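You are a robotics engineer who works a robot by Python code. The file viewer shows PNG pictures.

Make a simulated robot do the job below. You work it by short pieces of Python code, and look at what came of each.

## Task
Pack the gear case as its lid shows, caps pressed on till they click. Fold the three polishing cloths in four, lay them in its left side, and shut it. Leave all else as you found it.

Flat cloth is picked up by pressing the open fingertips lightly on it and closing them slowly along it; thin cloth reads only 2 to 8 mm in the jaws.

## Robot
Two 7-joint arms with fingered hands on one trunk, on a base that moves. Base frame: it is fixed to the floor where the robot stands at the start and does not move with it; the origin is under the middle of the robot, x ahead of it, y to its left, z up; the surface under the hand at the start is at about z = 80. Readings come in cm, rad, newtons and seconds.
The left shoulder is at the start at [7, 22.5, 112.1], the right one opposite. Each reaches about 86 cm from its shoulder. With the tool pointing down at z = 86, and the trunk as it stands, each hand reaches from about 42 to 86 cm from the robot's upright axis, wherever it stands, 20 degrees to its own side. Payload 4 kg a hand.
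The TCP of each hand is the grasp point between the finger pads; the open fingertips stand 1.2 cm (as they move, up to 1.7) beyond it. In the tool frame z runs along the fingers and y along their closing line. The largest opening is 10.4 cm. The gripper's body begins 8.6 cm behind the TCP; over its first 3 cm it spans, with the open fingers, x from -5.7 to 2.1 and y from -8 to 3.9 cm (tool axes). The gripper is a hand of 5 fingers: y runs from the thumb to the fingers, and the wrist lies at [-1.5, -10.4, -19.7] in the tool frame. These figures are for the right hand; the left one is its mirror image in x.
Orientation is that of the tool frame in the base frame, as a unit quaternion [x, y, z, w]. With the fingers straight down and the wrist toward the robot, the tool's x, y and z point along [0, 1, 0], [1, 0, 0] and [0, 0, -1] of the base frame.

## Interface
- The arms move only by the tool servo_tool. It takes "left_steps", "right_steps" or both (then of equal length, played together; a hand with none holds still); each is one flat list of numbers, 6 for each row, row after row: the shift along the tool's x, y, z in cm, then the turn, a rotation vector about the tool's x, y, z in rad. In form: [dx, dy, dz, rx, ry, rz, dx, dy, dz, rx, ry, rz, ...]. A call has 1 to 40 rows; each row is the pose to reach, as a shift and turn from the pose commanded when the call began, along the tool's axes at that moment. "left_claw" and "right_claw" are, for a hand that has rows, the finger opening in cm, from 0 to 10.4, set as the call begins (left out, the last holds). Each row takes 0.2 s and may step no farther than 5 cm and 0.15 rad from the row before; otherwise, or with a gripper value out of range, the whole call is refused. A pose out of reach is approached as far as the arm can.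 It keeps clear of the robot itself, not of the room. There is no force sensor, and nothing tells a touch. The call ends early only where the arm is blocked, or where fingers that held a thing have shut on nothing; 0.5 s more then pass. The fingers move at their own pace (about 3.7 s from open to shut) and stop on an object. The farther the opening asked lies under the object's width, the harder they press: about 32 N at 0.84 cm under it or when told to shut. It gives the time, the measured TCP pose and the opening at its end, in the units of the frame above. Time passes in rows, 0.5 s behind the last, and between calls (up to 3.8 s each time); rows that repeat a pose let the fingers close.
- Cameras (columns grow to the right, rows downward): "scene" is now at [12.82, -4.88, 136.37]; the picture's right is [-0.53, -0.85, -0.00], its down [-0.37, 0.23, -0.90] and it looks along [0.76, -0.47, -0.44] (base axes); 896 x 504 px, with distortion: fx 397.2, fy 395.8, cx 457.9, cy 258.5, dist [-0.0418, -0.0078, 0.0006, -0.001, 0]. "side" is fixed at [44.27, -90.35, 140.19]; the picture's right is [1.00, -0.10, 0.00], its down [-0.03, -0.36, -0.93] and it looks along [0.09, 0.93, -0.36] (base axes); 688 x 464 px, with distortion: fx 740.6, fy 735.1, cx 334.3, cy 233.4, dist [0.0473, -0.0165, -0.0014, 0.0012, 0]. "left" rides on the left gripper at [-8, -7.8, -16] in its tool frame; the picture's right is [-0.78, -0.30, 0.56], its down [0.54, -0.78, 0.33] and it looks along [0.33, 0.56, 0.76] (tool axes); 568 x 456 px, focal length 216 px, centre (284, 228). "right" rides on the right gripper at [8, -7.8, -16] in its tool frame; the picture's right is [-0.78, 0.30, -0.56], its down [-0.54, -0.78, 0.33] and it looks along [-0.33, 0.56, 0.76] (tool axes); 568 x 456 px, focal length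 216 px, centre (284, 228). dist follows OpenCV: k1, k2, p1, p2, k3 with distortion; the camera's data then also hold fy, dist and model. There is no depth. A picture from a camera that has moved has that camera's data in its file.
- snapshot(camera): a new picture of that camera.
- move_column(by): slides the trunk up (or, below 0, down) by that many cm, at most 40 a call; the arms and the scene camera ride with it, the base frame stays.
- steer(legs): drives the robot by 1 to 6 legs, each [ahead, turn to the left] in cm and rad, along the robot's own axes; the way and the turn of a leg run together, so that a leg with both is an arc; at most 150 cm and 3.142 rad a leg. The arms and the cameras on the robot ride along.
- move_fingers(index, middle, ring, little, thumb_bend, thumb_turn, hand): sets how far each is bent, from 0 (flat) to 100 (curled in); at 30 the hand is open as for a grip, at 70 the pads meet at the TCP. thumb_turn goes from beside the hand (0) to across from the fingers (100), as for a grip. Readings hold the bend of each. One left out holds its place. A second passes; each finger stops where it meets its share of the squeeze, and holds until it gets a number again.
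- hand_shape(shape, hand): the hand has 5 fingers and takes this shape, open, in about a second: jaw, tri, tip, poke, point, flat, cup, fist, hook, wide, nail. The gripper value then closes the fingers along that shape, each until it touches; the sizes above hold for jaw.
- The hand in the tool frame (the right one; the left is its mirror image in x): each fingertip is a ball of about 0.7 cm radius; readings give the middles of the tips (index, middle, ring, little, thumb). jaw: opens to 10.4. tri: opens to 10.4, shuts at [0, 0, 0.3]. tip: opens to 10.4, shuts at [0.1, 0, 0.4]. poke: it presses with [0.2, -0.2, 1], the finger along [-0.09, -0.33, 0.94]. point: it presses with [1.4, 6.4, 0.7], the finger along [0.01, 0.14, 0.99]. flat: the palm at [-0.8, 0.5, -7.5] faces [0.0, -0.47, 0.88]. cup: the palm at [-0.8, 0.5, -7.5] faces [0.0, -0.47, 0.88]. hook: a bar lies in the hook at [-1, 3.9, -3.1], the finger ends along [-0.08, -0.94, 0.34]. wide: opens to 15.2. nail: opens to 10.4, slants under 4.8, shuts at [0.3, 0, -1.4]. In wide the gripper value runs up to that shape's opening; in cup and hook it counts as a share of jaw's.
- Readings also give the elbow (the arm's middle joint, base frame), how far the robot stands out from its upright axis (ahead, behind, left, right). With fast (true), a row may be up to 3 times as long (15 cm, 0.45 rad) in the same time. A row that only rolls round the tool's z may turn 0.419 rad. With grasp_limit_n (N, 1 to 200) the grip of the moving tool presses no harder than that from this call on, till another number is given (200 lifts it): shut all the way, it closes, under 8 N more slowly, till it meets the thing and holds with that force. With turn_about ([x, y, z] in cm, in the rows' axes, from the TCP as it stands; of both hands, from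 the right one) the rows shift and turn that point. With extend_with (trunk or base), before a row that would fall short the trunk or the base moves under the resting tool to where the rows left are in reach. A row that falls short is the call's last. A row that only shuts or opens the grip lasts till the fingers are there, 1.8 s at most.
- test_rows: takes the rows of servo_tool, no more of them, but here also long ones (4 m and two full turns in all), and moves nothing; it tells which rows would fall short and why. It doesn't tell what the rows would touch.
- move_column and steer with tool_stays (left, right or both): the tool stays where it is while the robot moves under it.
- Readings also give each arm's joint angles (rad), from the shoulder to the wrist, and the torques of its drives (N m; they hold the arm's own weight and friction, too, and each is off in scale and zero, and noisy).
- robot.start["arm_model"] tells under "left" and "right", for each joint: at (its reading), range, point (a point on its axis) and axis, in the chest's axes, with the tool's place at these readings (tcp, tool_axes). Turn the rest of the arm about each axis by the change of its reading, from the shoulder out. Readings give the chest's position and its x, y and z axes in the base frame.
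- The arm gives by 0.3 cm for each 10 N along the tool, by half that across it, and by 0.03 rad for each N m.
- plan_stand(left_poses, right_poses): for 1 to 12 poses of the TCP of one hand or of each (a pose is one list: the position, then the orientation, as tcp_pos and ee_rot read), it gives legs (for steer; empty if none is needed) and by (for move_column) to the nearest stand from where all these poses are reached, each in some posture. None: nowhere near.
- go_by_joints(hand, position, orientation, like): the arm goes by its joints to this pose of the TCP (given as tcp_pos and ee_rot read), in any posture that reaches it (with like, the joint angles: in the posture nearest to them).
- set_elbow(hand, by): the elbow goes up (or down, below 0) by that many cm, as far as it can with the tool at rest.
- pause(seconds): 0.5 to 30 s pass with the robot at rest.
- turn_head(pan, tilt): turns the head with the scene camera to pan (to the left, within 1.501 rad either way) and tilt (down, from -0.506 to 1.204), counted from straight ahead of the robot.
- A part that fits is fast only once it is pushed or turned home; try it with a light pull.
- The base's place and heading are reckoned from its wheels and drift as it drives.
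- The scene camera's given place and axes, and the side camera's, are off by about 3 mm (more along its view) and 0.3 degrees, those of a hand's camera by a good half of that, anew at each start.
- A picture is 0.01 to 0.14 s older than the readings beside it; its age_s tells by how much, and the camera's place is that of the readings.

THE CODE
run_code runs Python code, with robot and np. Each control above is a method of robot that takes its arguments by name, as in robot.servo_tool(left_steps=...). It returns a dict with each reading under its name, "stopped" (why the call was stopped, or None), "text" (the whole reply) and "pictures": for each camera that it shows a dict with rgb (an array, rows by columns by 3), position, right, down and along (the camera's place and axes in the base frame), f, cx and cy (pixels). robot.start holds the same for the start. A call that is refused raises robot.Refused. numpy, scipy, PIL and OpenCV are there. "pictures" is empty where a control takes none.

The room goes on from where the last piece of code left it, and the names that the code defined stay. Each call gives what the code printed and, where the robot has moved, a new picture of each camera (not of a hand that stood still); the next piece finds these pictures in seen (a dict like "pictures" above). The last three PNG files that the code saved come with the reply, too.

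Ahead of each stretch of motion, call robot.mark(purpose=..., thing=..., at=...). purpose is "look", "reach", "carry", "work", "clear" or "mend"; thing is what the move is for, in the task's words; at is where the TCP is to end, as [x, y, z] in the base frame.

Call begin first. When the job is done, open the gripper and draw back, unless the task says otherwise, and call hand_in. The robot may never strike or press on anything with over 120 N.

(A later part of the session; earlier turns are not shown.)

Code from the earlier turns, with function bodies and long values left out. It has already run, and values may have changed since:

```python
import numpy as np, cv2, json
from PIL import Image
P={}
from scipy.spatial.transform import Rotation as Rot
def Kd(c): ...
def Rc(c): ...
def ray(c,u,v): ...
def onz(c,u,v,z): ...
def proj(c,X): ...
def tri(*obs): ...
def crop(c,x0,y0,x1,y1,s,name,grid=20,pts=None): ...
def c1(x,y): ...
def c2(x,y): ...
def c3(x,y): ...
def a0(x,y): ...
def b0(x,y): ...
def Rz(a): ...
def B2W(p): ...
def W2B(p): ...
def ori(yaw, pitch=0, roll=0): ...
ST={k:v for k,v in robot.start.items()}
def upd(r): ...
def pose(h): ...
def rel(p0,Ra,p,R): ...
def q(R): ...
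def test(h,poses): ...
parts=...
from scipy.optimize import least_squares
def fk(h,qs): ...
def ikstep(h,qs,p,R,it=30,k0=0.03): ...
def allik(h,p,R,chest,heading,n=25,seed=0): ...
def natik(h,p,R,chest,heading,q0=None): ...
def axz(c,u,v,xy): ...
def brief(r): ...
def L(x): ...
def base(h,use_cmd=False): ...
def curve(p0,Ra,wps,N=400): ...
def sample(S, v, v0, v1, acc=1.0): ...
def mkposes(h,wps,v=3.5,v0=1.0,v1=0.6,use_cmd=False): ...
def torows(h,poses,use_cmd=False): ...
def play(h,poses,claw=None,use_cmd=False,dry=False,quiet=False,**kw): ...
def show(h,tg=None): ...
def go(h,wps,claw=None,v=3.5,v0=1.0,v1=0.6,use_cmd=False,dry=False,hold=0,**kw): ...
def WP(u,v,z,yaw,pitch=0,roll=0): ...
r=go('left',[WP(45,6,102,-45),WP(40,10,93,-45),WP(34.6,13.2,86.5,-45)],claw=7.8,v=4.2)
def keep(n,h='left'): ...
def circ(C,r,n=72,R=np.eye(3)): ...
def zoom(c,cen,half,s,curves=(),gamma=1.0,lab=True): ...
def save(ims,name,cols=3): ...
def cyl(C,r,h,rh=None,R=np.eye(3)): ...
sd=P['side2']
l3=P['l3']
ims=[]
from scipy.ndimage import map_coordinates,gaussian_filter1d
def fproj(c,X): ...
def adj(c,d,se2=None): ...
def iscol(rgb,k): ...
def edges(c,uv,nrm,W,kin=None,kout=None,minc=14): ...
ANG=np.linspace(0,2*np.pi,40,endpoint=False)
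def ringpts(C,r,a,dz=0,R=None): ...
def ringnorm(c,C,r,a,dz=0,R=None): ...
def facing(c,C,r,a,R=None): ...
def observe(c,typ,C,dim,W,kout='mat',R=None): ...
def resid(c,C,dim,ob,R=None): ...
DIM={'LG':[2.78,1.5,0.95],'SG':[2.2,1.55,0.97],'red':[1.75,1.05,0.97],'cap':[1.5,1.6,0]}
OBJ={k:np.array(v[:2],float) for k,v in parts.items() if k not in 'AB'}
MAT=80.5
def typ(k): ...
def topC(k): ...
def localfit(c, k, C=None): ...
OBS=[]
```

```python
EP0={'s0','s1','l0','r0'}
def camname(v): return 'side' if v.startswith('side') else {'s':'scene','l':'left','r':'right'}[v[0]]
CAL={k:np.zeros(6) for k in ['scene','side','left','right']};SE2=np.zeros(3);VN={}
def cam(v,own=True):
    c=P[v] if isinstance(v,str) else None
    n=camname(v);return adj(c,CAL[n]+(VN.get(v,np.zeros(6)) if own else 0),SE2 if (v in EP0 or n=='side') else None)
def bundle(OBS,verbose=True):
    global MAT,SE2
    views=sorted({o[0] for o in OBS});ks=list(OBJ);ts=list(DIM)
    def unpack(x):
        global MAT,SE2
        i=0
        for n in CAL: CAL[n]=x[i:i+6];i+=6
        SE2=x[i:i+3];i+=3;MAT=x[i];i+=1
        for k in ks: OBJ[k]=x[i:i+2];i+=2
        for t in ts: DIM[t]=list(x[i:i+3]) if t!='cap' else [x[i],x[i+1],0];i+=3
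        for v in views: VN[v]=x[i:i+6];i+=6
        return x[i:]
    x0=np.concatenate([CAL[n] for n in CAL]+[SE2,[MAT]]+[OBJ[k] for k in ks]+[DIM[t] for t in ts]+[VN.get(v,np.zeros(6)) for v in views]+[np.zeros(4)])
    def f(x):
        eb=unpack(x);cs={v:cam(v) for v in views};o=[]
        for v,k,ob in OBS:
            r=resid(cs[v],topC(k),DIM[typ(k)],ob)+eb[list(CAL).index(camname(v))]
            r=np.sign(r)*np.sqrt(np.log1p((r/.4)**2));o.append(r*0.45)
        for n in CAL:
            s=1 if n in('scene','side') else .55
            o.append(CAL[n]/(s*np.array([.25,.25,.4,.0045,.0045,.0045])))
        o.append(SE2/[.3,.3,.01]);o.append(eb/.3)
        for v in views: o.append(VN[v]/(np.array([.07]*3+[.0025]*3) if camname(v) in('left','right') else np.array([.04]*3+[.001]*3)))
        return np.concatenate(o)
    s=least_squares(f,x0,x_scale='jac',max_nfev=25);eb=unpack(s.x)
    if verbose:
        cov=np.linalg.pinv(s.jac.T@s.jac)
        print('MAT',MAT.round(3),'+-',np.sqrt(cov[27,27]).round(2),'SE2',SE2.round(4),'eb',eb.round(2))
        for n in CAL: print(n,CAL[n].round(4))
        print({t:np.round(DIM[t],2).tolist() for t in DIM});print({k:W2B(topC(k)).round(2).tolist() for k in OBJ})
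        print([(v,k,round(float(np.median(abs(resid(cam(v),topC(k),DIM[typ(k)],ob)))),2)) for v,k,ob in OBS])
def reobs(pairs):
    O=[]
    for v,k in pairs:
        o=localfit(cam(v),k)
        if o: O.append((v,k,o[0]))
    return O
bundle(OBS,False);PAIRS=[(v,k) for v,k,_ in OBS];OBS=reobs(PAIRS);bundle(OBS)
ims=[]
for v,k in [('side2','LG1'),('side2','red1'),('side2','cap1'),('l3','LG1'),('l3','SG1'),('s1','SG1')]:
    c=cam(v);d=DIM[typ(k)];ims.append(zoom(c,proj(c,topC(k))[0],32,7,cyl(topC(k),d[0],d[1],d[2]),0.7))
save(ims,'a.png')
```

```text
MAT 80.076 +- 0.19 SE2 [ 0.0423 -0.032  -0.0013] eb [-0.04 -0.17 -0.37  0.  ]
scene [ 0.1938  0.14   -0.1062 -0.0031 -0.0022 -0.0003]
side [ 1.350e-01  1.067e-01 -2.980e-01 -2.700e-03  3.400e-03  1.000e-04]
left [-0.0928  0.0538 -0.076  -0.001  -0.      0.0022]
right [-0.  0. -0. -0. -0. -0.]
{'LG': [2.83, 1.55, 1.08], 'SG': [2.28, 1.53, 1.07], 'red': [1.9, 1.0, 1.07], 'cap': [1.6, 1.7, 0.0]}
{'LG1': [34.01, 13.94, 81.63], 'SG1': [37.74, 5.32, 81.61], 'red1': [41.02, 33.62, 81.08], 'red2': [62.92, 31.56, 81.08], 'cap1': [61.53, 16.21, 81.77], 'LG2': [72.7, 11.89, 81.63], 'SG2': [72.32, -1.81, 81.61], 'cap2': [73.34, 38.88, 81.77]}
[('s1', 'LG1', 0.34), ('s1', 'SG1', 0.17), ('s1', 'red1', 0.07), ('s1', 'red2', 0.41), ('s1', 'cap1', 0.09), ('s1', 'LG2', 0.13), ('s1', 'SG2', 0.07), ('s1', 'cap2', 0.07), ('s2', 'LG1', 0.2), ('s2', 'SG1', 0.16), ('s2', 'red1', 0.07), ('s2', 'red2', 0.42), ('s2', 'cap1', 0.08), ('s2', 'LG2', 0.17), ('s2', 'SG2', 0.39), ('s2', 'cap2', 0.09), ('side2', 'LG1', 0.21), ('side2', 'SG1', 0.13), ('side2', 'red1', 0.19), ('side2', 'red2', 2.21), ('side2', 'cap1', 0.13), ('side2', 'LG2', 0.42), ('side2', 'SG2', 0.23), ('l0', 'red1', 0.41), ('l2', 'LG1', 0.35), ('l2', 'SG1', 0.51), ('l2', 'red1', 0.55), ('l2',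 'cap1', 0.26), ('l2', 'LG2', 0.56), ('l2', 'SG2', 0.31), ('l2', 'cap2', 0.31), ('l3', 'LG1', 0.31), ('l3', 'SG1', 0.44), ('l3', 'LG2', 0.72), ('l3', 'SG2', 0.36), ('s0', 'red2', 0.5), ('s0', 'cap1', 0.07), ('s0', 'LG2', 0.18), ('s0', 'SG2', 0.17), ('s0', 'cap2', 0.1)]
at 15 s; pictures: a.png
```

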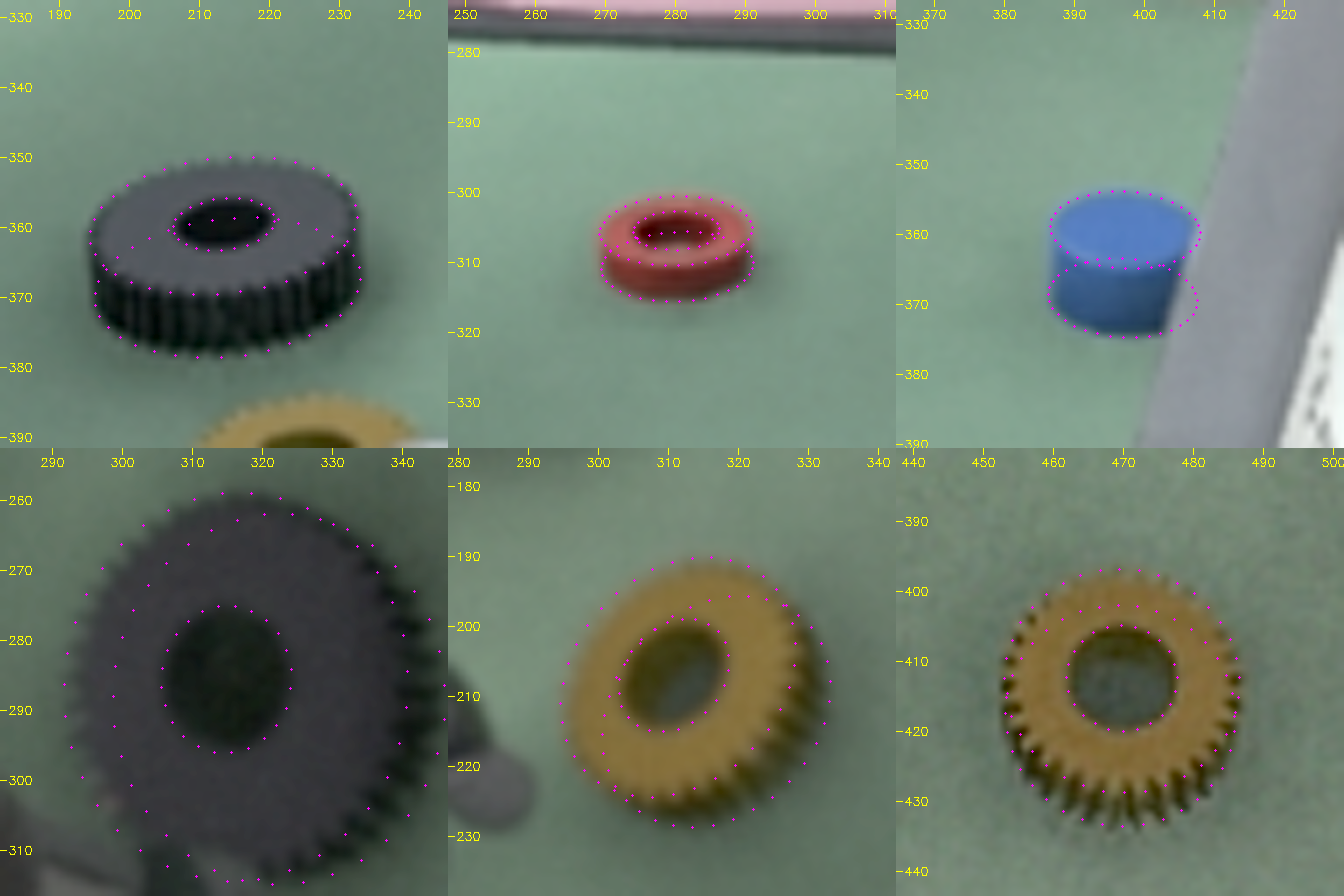

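```python
OBJ['red2']=onz(cam('s1'),*c2(386,248),MAT+1.0)[:2]
PAIRS=[p for p in PAIRS if p not in [('s2','SG2'),('side2','LG2')]]
OBS=reobs(PAIRS);bundle(OBS,False);print(MAT,{k:W2B(topC(k)).round(2).tolist() for k in OBJ},DIM)
g=W2B(topC('LG1'))
robot.mark(purpose="reach",thing="large gear",at=L(B2W([g[0],g[1],81.5])))
r=go('left',[WP(g[0],g[1],83.8,-45),WP(g[0],g[1],81.5,-45)],claw=7.0,v=1.5,v0=0.8,v1=0.4)
print(r['left_fingertips'])
def grip(h,claw,lim,n=3):
    r=robot.servo_tool(**{h+'_steps':[0.]*6*n,h+'_claw':float(claw)},grasp_limit_n=lim);upd(r);show(h);print(r['stopped'],r[h+'_fingertips']);return r
r=grip('left',0,14,1)
```

```text
80.08288709208956 {'LG1': [34.02, 13.94, 81.64], 'SG1': [37.76, 5.32, 81.62], 'red1': [41.03, 33.62, 81.1], 'red2': [63.76, 31.95, 81.1], 'cap1': [61.54, 16.22, 81.79], 'LG2': [72.73, 11.9, 81.64], 'SG2': [72.33, -1.81, 81.62], 'cap2': [73.35, 38.9, 81.79]} {'LG': [np.float64(2.8333143307056283), np.float64(1.5531289813539704), np.float64(1.0784290618536634)], 'SG': [np.float64(2.2836363338329266), np.float64(1.5345361675033875), np.float64(1.0762849895046829)], 'red': [np.float64(1.8960264239112523), np.float64(1.0213754802074042), np.float64(1.0690896003118215)], 'cap': [np.float64(1.596527524024321), np.float64(1.703872724326856), 0]}
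left t=16.0 B=[34.07 13.86 81.46] w=6.83 q=[ 0.78  1.21 -1.78  2.28  0.01 -0.7   1.13] elb=[ 25.  49. 116.] chest=126.1 err=[ 0.05 -0.08 -0.04] rerr=[-0.004  0.003  0.003]
[[-0.9, 4.16, 0.32], [0.94, 4.2, 0.38], [2.48, -0.73, -5.48], [3.61, -0.78, -6.03], [-0.04, -4.31, 0.29]]
left t=17.7 B=[34.09 13.87 81.48] w=4.79 q=[ 0.78  1.21 -1.78  2.28  0.01 -0.7   1.13] elb=[ 25.  49. 116.] chest=126.1
None [[-0.91, 3.09, 0.46], [0.92, 3.24, 0.33], [2.56, -0.68, -6.06], [3.61, -0.79, -6.75], [0.02, -3.38, 0.27]]
at 18 s; pictures: scene, left, side
```

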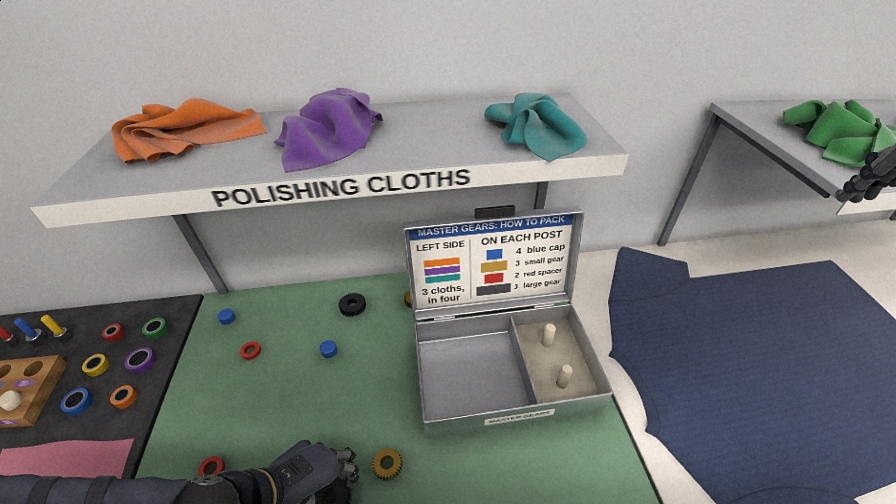

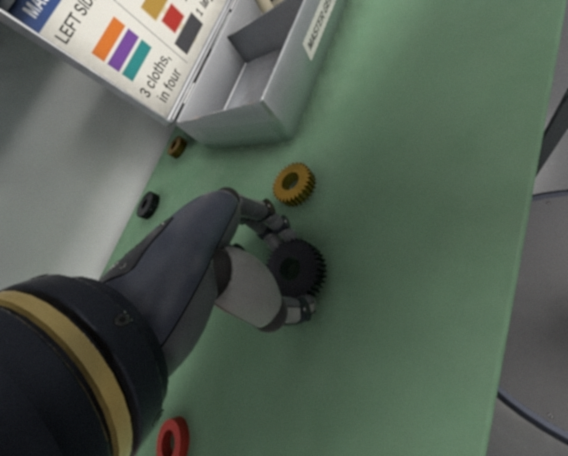

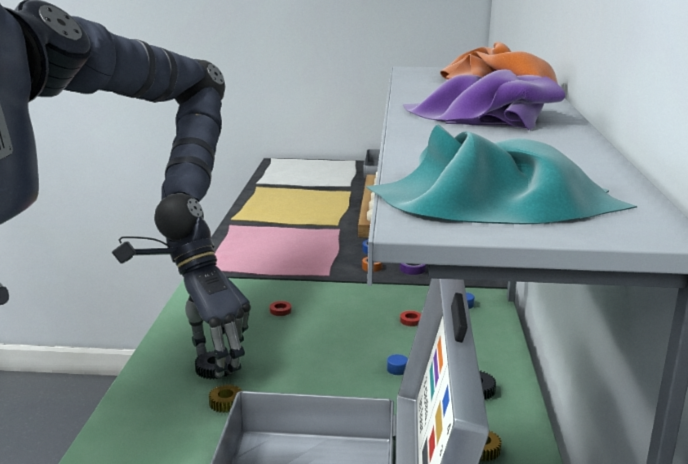

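```python
keep(4)
def fitpart(c,t,C,fixz=True,kout=None,R=None,Ws=(4,3,2,2),free_r=True,dim=None):
    C=np.array(C,float);dim=list(DIM[t] if dim is None else dim);eb=0
    for Wd in Ws:
        ob=observe(c,t,C,dim,Wd,kout,R)
        def f(x):
            Cx=C+[x[0],x[1],0 if fixz else x[2]];o=[]
            for kind,a,e,n in ob:
                if len(a): o.append(resid(c,Cx,dim,[(kind,a,e,n)],R)+(x[4] if kind=='hole' else x[3]))
            return np.r_[np.concatenate(o),x[:3]*.3,(x[3:]+.3)*2]
        s=least_squares(f,np.zeros(5),loss='cauchy',f_scale=.4);C=C+[s.x[0],s.x[1],0 if fixz else s.x[2]]
    return C,s.x[3:].round(2),[(o[0],len(o[1])) for o in ob],round(float(np.median(abs(s.fun))),2)
c=cam('l4');C,eb,n,md=fitpart(c,'LG',topC('LG1'),kout='mat');p,R=pose('left');print(W2B(C).round(2),eb,n,md,'in tool',(R.T@(C-p)).round(2))
d=DIM['LG']
tips=[circ(p+R@np.array(t),0.7,16,Rc(c).T) for t in ST['left_fingertips']]
ims=[zoom(c,proj(c,C)[0],60,5,cyl(C,*d)+tips,0.6),zoom(cam('side4'),proj(cam('side4'),C)[0],40,7,cyl(C,*d),0.6)]
save(ims,'a.png')
S1,S0,R0c,SD=cam('s1'),cam('s0'),cam('r0'),cam('side2')
for nm,o in [('B',[(S1,*c1(806,763)),(S0,*a0(775,593)),(R0c,*b0(742,973))]),('A',[(S1,*c1(868,972)),(S0,*a0(885,765)),(R0c,*b0(571,1138))]),('FL',[(S1,*c1(101,998)),(SD,*c3(328,396))]),('BL',[(S1,*c1(135,587)),(SD,*c3(788,421))]),('FR',[(S1,*c1(1098,1152)),(S0,*a0(1108,842)),(R0c,*b0(598,1358))]),('shelf',[(S1,889,93),(S0,549,186),(SD,369,244)])]:
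    X,e=tri(*o);print(nm,X,W2B(X).round(2),e)
A=np.array([40.4,-34.35,87.7]);B=np.array([49.05,-36.05,87.7])
ims=[]
for v in ['s1','s2','l2','l3','r2','r0']:
    c=cam(v);ims.append(zoom(c,proj(c,(A+B)/2-[0,0,2])[0],45,5,cyl(A,0.95,5)+cyl(B,0.95,5),1.2))
save(ims,'b.png')
```

```text
[34.11 13.95 81.64] [-0.41 -0.37] [('top', 4), ('bot', 6), ('hole', 37)] 0.22 in tool [ 0.07 -0.05 -0.16]
B [ 48.91 -36.22  87.66] [ 54.81 -26.46  87.66] [0.09, 0.07, 0.16]
A [ 40.23 -34.5   87.67] [ 45.96 -26.39  87.67] [0.06, 0.04, 0.08]
FL [40.33 -9.02 86.48] [41.3  -1.34 86.48] [0.0, 0.0]
BL [ 59.5  -12.74  86.39] [60.83 -1.42 86.39] [0.07, 0.07]
FR [ 34.12 -39.52  86.88] [ 40.89 -32.46  86.88] [0.07, 0.08, 0.01]
shelf [ 51.48 -44.1  120.99] [ 58.8  -33.72 120.99] [0.03, 0.11, 0.13]
at 18 s; pictures: a.png, b.png
```

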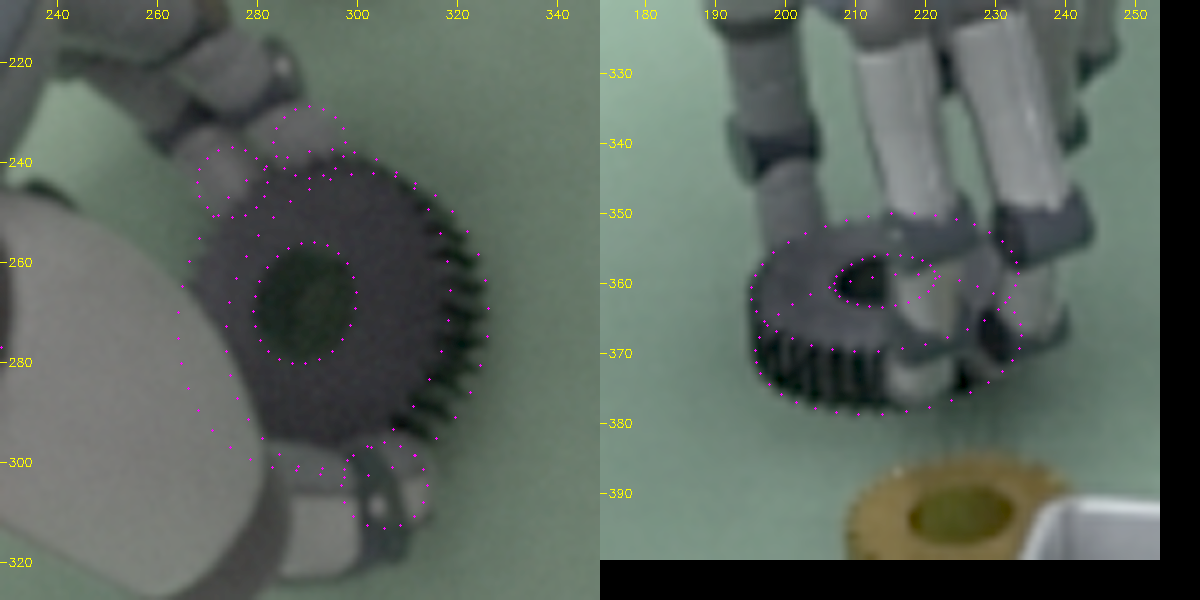

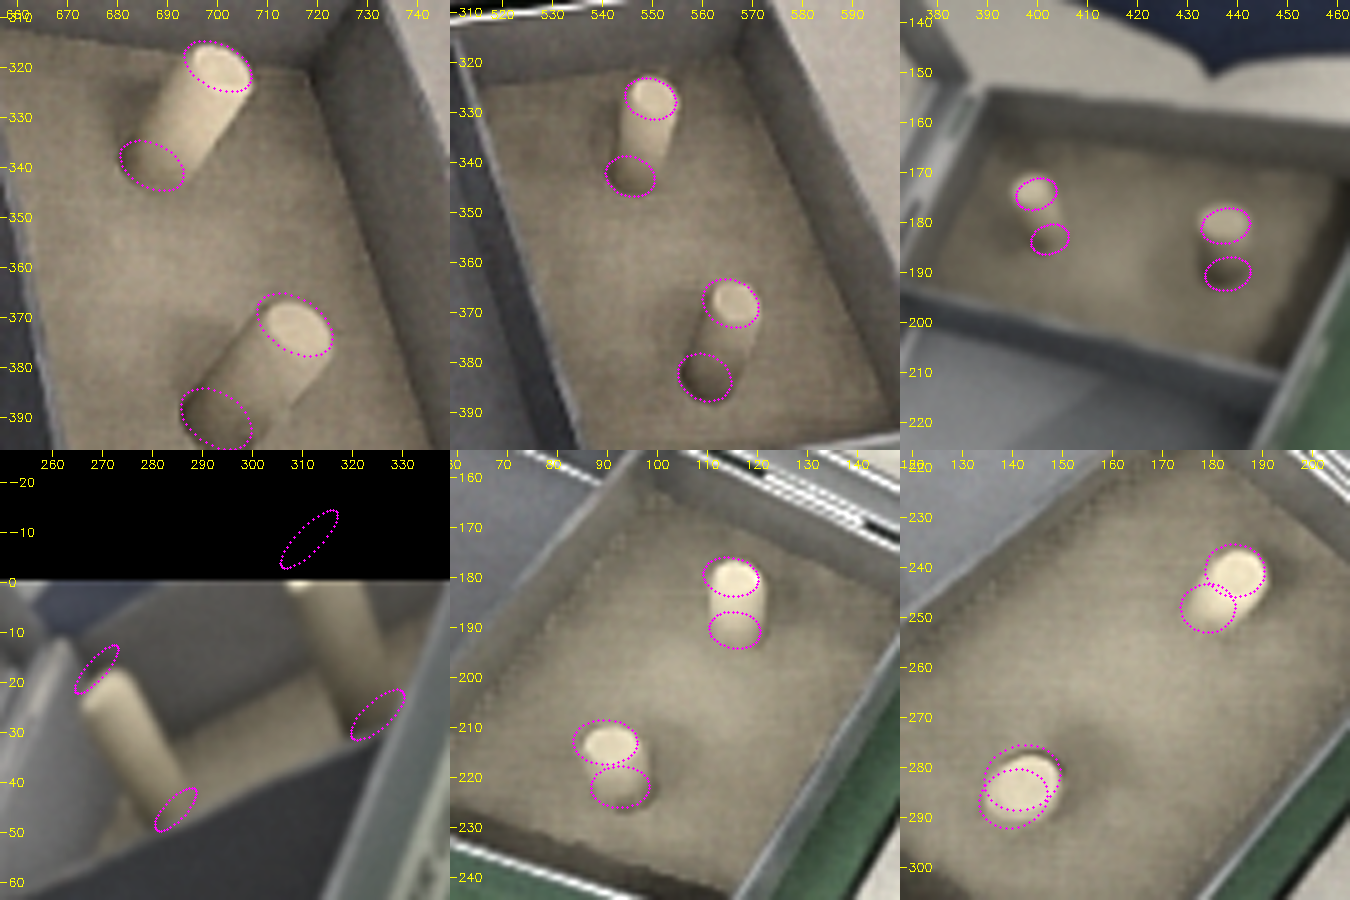

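```python
INH=(R.T@(C-p))
robot.mark(purpose="carry",thing="large gear",at=L(B2W([46,-26.4,84.2])))
r=go('left',[WP(34.2,13.7,84,-45),WP(39,8,89.5,-45),WP(44.5,-8,93,-45),WP(46,-21.8,92,-45)],v=4)
```

```text
left t=21.2 B=[ 45.99 -21.8   91.78] w=4.76 q=[ 1.19  0.1  -1.59  1.6   0.65 -1.14  1.02] elb=[ 41.  18. 114.] chest=126.19 err=[-0.01 -0.   -0.22] rerr=[0.004 0.    0.005]
at 21 s; pictures: scene, left, side
```

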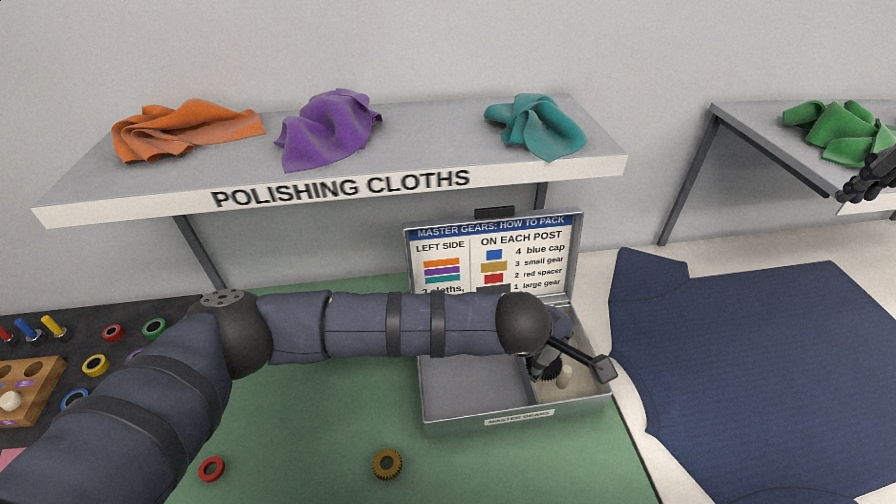

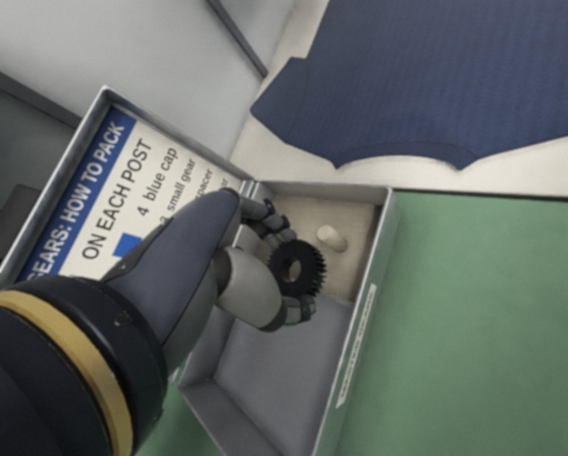

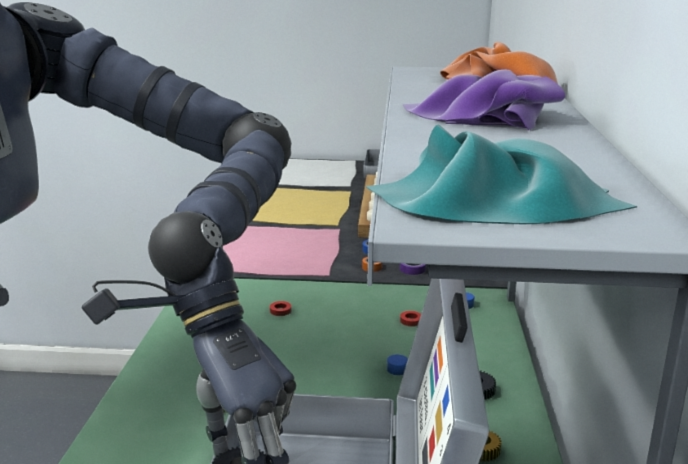

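```python
keep(5)
def topfit(c,C,r=0.82):
    C=np.array(C,float)
    for Wd in [3,2,2,2]:
        uv,n=ringnorm(c,C,r,ANG);e,ok=edges(c,uv,n,Wd,'post',None,12)
        def f(x): return np.r_[((fproj(c,ringpts(C+[x[0],x[1],0],r+x[2],ANG[ok]))-e[ok])*n[ok]).sum(1),x[2]*3]
        s=least_squares(f,np.zeros(3),loss='cauchy',f_scale=.4);C=C+[s.x[0],s.x[1],0];r+=s.x[2]
    return C,r,int(ok.sum())
ims=[];PO={'A':[],'B':[]}
for nm,C0 in [('A',[40.25,-34.5,87.5]),('B',[48.93,-36.22,87.5])]:
  for v in ['s0','s1','s2','l2','r0','r2']+(['l5'] if nm=='A' else []):
    c=cam(v);C,rr,n=topfit(c,C0);print(nm,v,W2B(C).round(2),round(rr,2),n);PO[nm].append((v,*proj(c,C)[0]))
    ims.append(zoom(c,proj(c,C-[0,0,1.5])[0],20,7,[circ(C,rr,24),circ(C-[0,0,4.8],1.0,24)],1.2))
  X,e=tri(*[(cam(v),a,b) for v,a,b in PO[nm]]);print(W2B(X).round(2),e)
save(ims,'a.png',5)
c=cam('l5');p,R=pose('left');C,eb,n,md=fitpart(c,'LG',p+R@INH);print(eb,n,md,'in tool',(R.T@(C-p)).round(2),INH.round(2))
save([zoom(c,(305,255),50,9,cyl(C,*DIM['LG']),0.6)],'b.png')
```

```text
A s0 [ 46.1  -26.48  87.5 ] 0.83 39
A s1 [ 46.11 -26.42  87.5 ] 0.82 39
A s2 [ 46.19 -26.49  87.5 ] 0.81 40
A l2 [ 46.29 -26.51  87.5 ] 0.95 40
A r0 [ 45.89 -26.46  87.5 ] 0.93 40
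A r2 [ 46.1 -26.4  87.5] 0.82 40
A l5 [ 46.24 -26.57  87.5 ] 0.89 36
[ 46.08 -26.45  87.61] [0.05, 0.08, 0.04, 0.18, 0.21, 0.03, 0.12]
B s0 [ 55.05 -26.51  87.5 ] 0.87 39
B s1 [ 55.06 -26.47  87.5 ] 0.84 38
B s2 [ 55.13 -26.54  87.5 ] 0.88 38
B l2 [ 55.35 -26.56  87.5 ] 0.88 40
B r0 [ 54.82 -26.51  87.5 ] 0.98 33
B r2 [ 55.02 -26.45  87.5 ] 0.85 38
[ 55.05 -26.49  87.54] [0.03, 0.04, 0.05, 0.27, 0.23, 0.05]
[-0.57  0.35] [('top', 11), ('bot', 7), ('hole', 32)] 0.18 in tool [ 0.08 -0.13 -0.16] [ 0.07 -0.05 -0.16]
at 21 s; pictures: a.png, b.png
```

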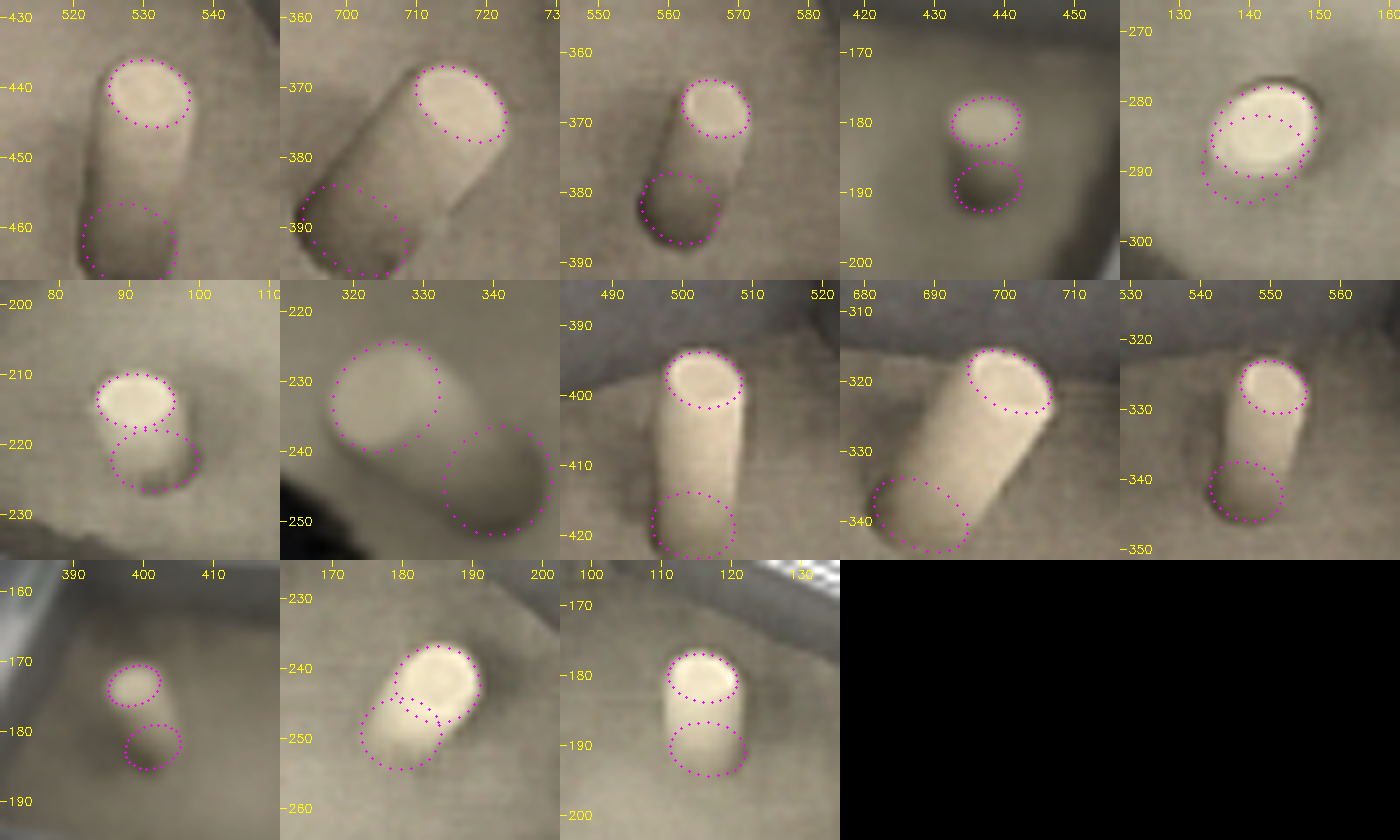

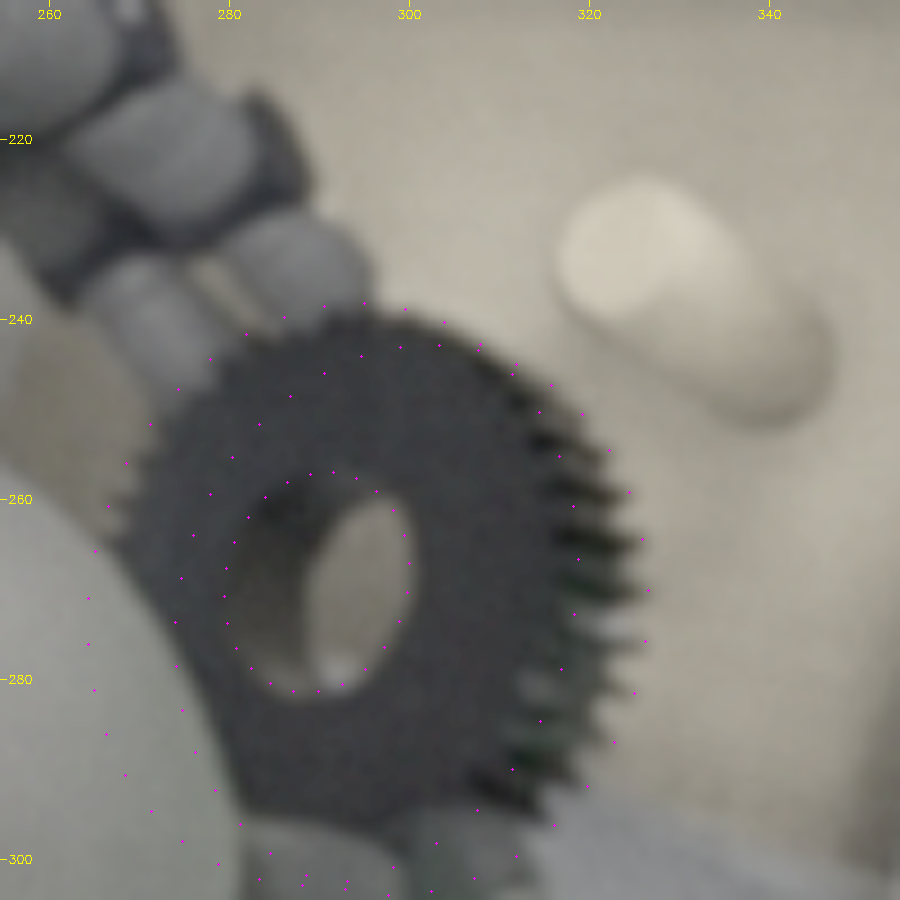

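```python
POST={'A':B2W([46.17,-26.53,87.6]),'B':B2W([55.12,-26.56,87.6])}
INH=np.array([0.08,-0.11,-0.16])
def over(post,z,inh,yaw=-45):
    R=ori(yaw);p=POST[post]-R@np.array([inh[0],inh[1],0]);p[2]=z;return (p,R)
t=over('A',89.7,INH)
r=go('left',[(t[0]+B2W([0,1,1.0]),t[1]),t],v=1.6,v0=0.8,v1=0.3)
c=adj(robot.snapshot(camera='left')['pictures']['left'],CAL['left'])
```

```text
left t=22.5 B=[ 46.19 -26.71  89.7 ] w=4.76 q=[ 1.17 -0.05 -1.62  1.38  0.65 -1.08  0.99] elb=[ 40.  13. 113.] chest=126.09 err=[ 0.   -0.05  0.  ] rerr=[ 0.006  0.001 -0.005]
at 23 s; pictures: scene, left, side
```

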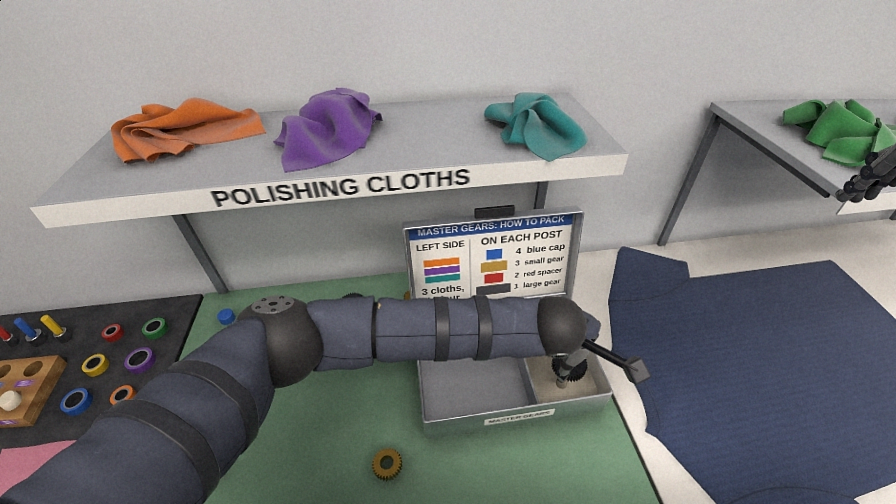

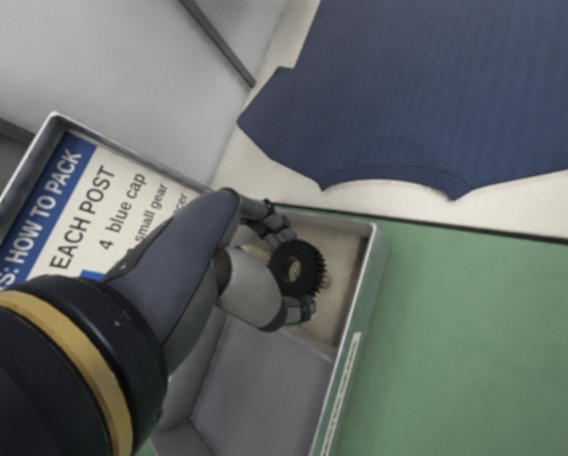

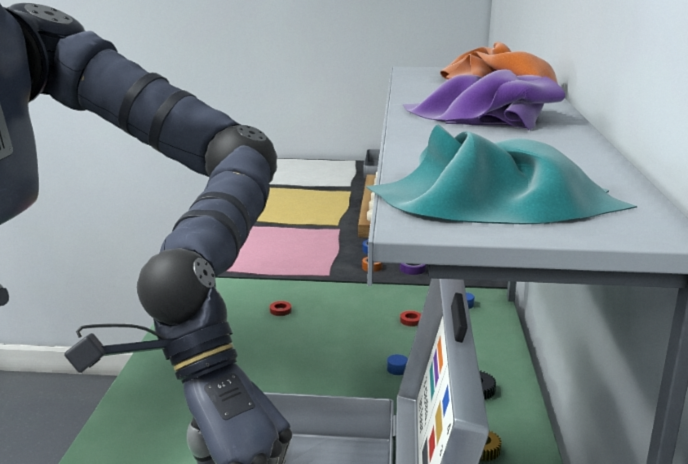

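```python
keep(6)
def lcam(): return adj(robot.snapshot(camera='left')['pictures']['left'],CAL['left'])
def inhand(t,inh,c=None,fixz=True,img=None,extra=()):
    c=lcam() if c is None else c;p,R=pose('left');C,eb,n,md=fitpart(c,t,p+R@inh,fixz=fixz);o=R.T@(C-p)
    print(t,'in tool',o.round(2),'B',W2B(C).round(2),eb,n,md)
    if img is not None: img.append(zoom(c,proj(c,C)[0],42,6,cyl(C,*DIM[t])+list(extra),0.7))
    return o
ims=[];pc=lambda k:[circ(POST[k],0.82,20),circ(POST[k]-[0,0,4.9],1.0,20)]
inhand('LG',INH,cam('l6'),img=ims,extra=pc('A'))
r=go('left',[over('A',87.9,INH)],v=0.5,v0=0.5,v1=0.4)
inhand('LG',INH,img=ims,extra=pc('A'));save(ims,'a.png');print(r['left_fingertips'])
```

```text
LG in tool [ 0.09 -0.08 -0.16] B [ 46.2  -26.6   89.86] [-0.68  0.6 ] [('top', 7), ('bot', 7), ('hole', 32)] 0.18
left t=23.8 B=[ 46.34 -26.69  87.92] w=4.76 q=[ 1.14 -0.05 -1.63  1.36  0.61 -1.04  1.  ] elb=[ 39.  13. 112.] chest=126.08 err=[ 0.15 -0.03  0.02] rerr=[-0.003  0.001 -0.005]
LG in tool [ 0.11 -0.07 -0.16] B [ 46.38 -26.57  88.08] [-0.97  0.81] [('top', 13), ('bot', 9), ('hole', 33)] 0.18
[[-0.91, 3.1, 0.41], [0.9, 3.22, 0.36], [2.47, -0.41, -6.53], [3.62, -0.54, -7.11], [0.02, -3.38, 0.27]]
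at 24 s; pictures: scene, left, side, a.png
```

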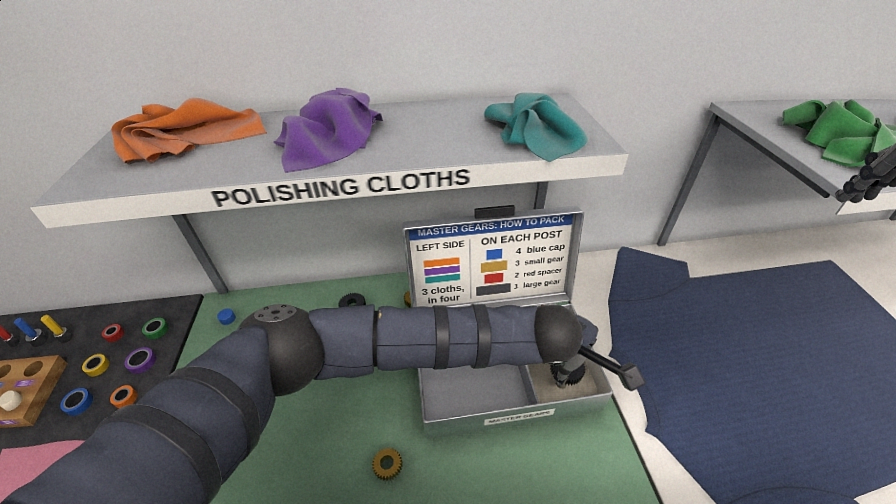

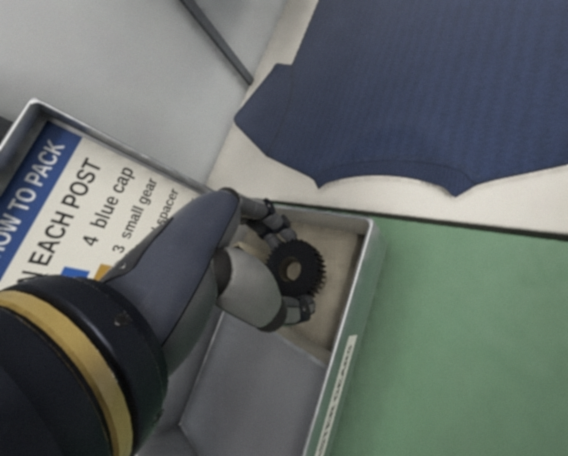

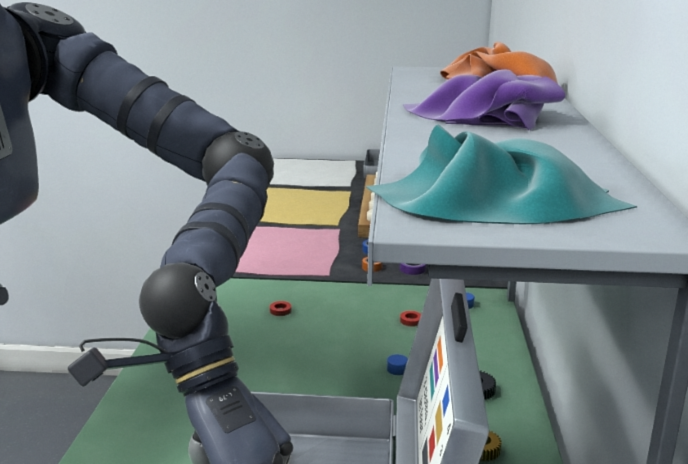

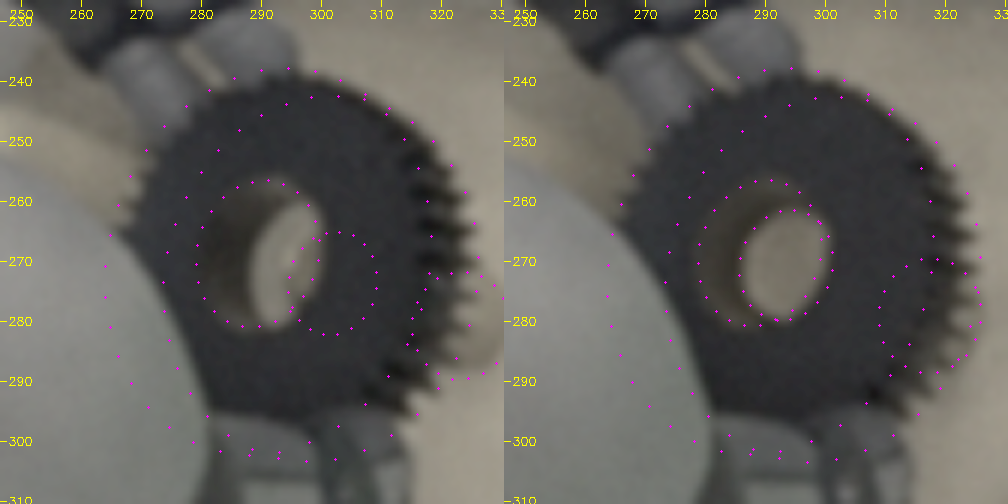

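```python
r=go('left',[over('A',84.25,INH)],v=1.0,v0=0.6,v1=0.4,use_cmd=True)
ims=[];inhand('LG',INH,img=ims,extra=pc('A'))
robot.mark(purpose="clear",thing="large gear",at=L(over('A',91,INH)[0]))
r=grip('left',6.4,14,1)
c=lcam();ims.append(zoom(c,(295,265),42,6,cyl(POST['A']-[0,0,3.35],*DIM['LG'])+pc('A'),0.7));save(ims,'a.png')
```

```text
left t=25.2 B=[ 46.32 -26.64  84.29] w=4.73 q=[ 1.04 -0.07 -1.61  1.28  0.54 -0.99  0.96] elb=[ 38.  12. 109.] chest=126.13 err=[0.13 0.03 0.04] rerr=[-0.003  0.001 -0.005]
LG in tool [ 0.06 -0.05 -0.16] B [ 46.33 -26.56  84.45] [-0.79 -0.07] [('top', 9), ('bot', 4), ('hole', 29)] 0.18
left t=26.7 B=[ 46.15 -26.66  84.25] w=6.56 q=[ 1.04 -0.07 -1.61  1.28  0.54 -0.99  0.96] elb=[ 38.  12. 109.] chest=126.13
None [[-0.92, 3.83, 0.32], [0.86, 3.89, 0.4], [2.52, -0.57, -5.68], [3.66, -0.77, -6.28], [0.04, -4.1, 0.33]]
at 27 s; pictures: scene, left, side, a.png
```

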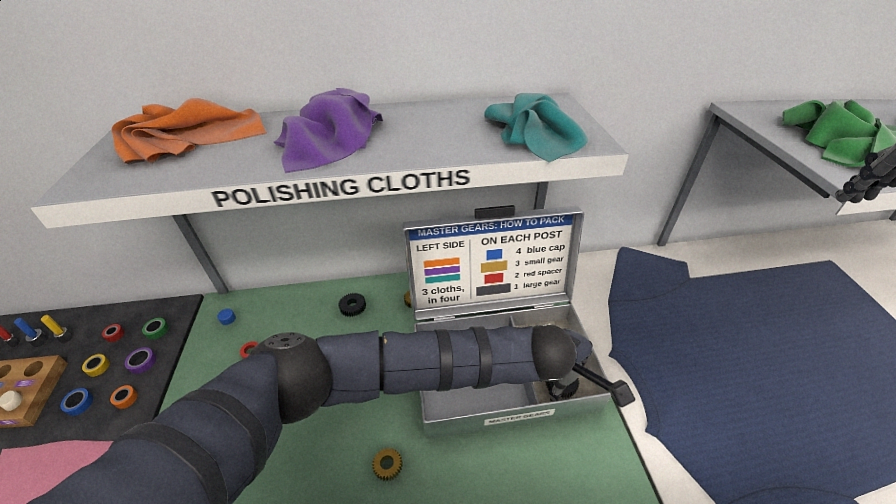

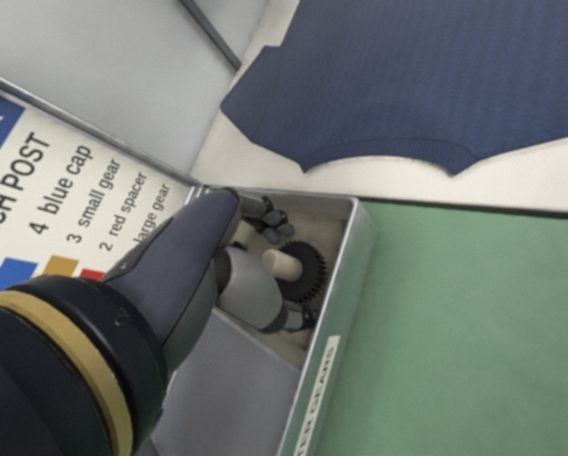

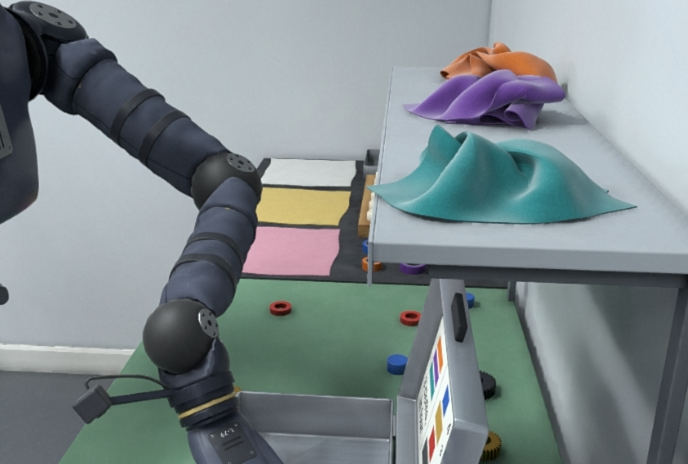

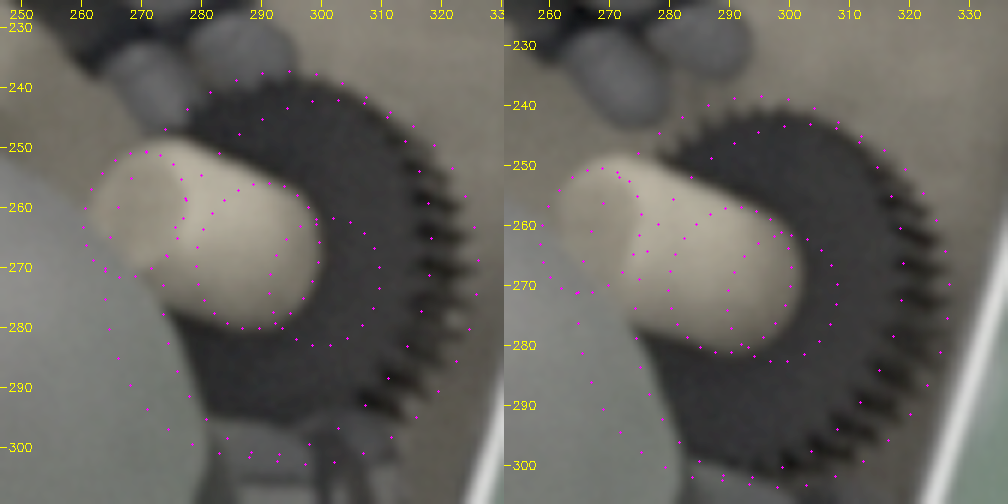

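```python
g=W2B(topC('red1'))
robot.mark(purpose="reach",thing="red spacer",at=L(B2W([g[0],g[1],81.1])))
p0=over('A',89.5,INH)
r=go('left',[p0,WP(46.5,-21,92,-43),WP(47,5,92,-28),WP(43.5,28,87,-14),WP(g[0],g[1],84,-10)],v=4.2,use_cmd=True)
keep(7)
def findpart(k,img=None,c=None):
    c=lcam() if c is None else c
    C,eb,n,md=fitpart(c,typ(k),topC(k),kout='mat');print(k,'seen',W2B(C).round(2),'map',W2B(topC(k)).round(2),eb,n,md)
    if img is not None: img.append(zoom(c,proj(c,C)[0],42,6,cyl(C,*DIM[typ(k)]),0.7))
    return C
ims=[];C=findpart('red1',ims);save(ims,'a.png')
```

```text
left t=31.5 B=[41.   33.7  83.74] w=6.53 q=[ 0.68  1.6  -1.59  2.13  0.03 -0.52  1.54] elb=[ 16.  54. 125.] chest=126.15 err=[-0.03  0.08 -0.26] rerr=[-0.007 -0.001  0.001]
red1 seen [41.03 33.73 81.1 ] map [41.03 33.62 81.1 ] [-0.29 -0.33] [('top', 0), ('bot', 2), ('hole', 40)] 0.05
at 31 s; pictures: scene, left, side, a.png
```

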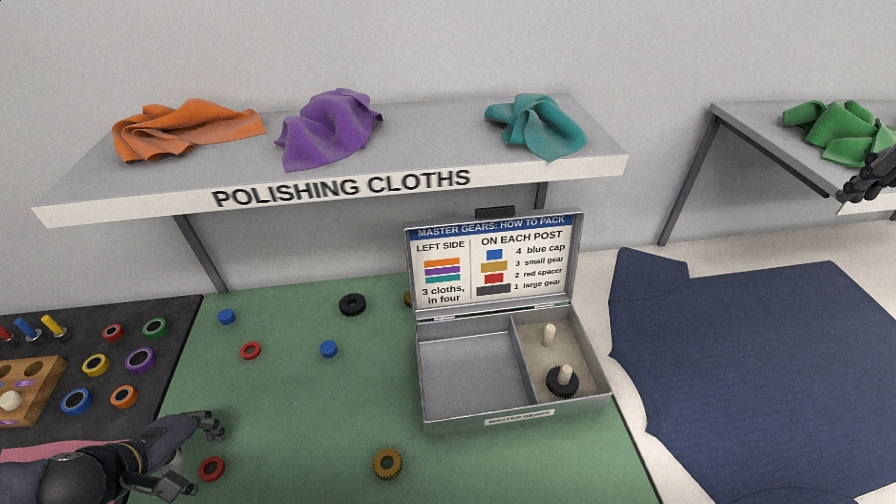

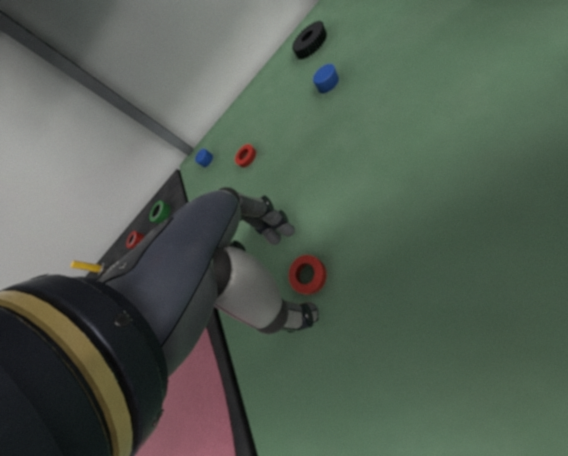

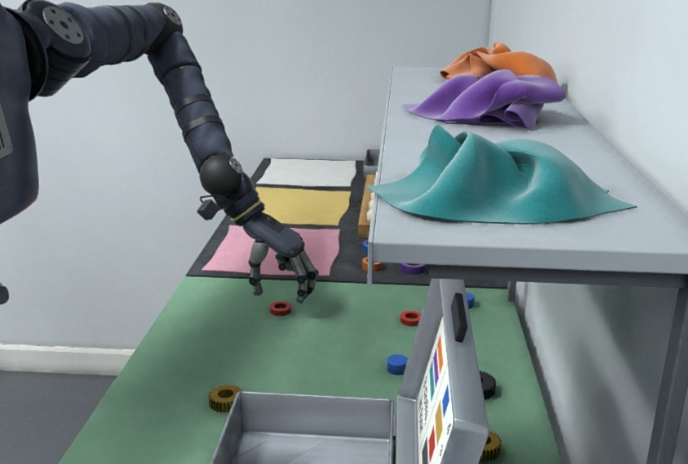

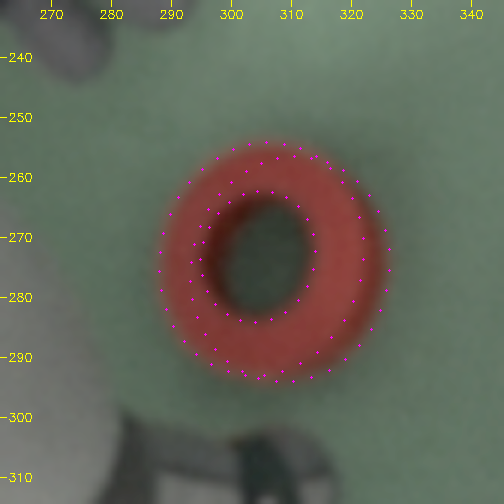

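```python
g=W2B(C)
r=go('left',[WP(g[0],g[1],81.15,-10)],claw=5.2,v=1.0,v0=0.8,v1=0.4)
r=grip('left',0,10,1)
p,R=pose('left');ims=[];INH=inhand('red',R.T@(np.r_[p[:2],MAT+1.0]-p),img=ims);save(ims,'a.png')
```

```text
left t=32.5 B=[41.05 33.68 81.14] w=5.0 q=[ 0.65  1.54 -1.61  2.07 -0.08 -0.52  1.62] elb=[ 18.  53. 124.] chest=126.16 err=[ 0.01 -0.05 -0.01] rerr=[ 0.001 -0.001  0.001]
left t=34.2 B=[41.04 33.69 81.14] w=3.06 q=[ 0.65  1.54 -1.61  2.07 -0.08 -0.53  1.62] elb=[ 18.  53. 124.] chest=126.15
None [[-0.9, 1.96, 0.4], [0.78, 2.2, 0.45], [2.51, -0.71, -5.95], [3.59, -0.68, -6.65], [-0.1, -2.52, 0.31]]
red in tool [ 0.05 -0.06  0.06] B [40.99 33.75 81.08] [-0.27 -0.28] [('top', 20), ('bot', 11), ('hole', 40)] 0.12
at 34 s; pictures: scene, left, side, a.png
```

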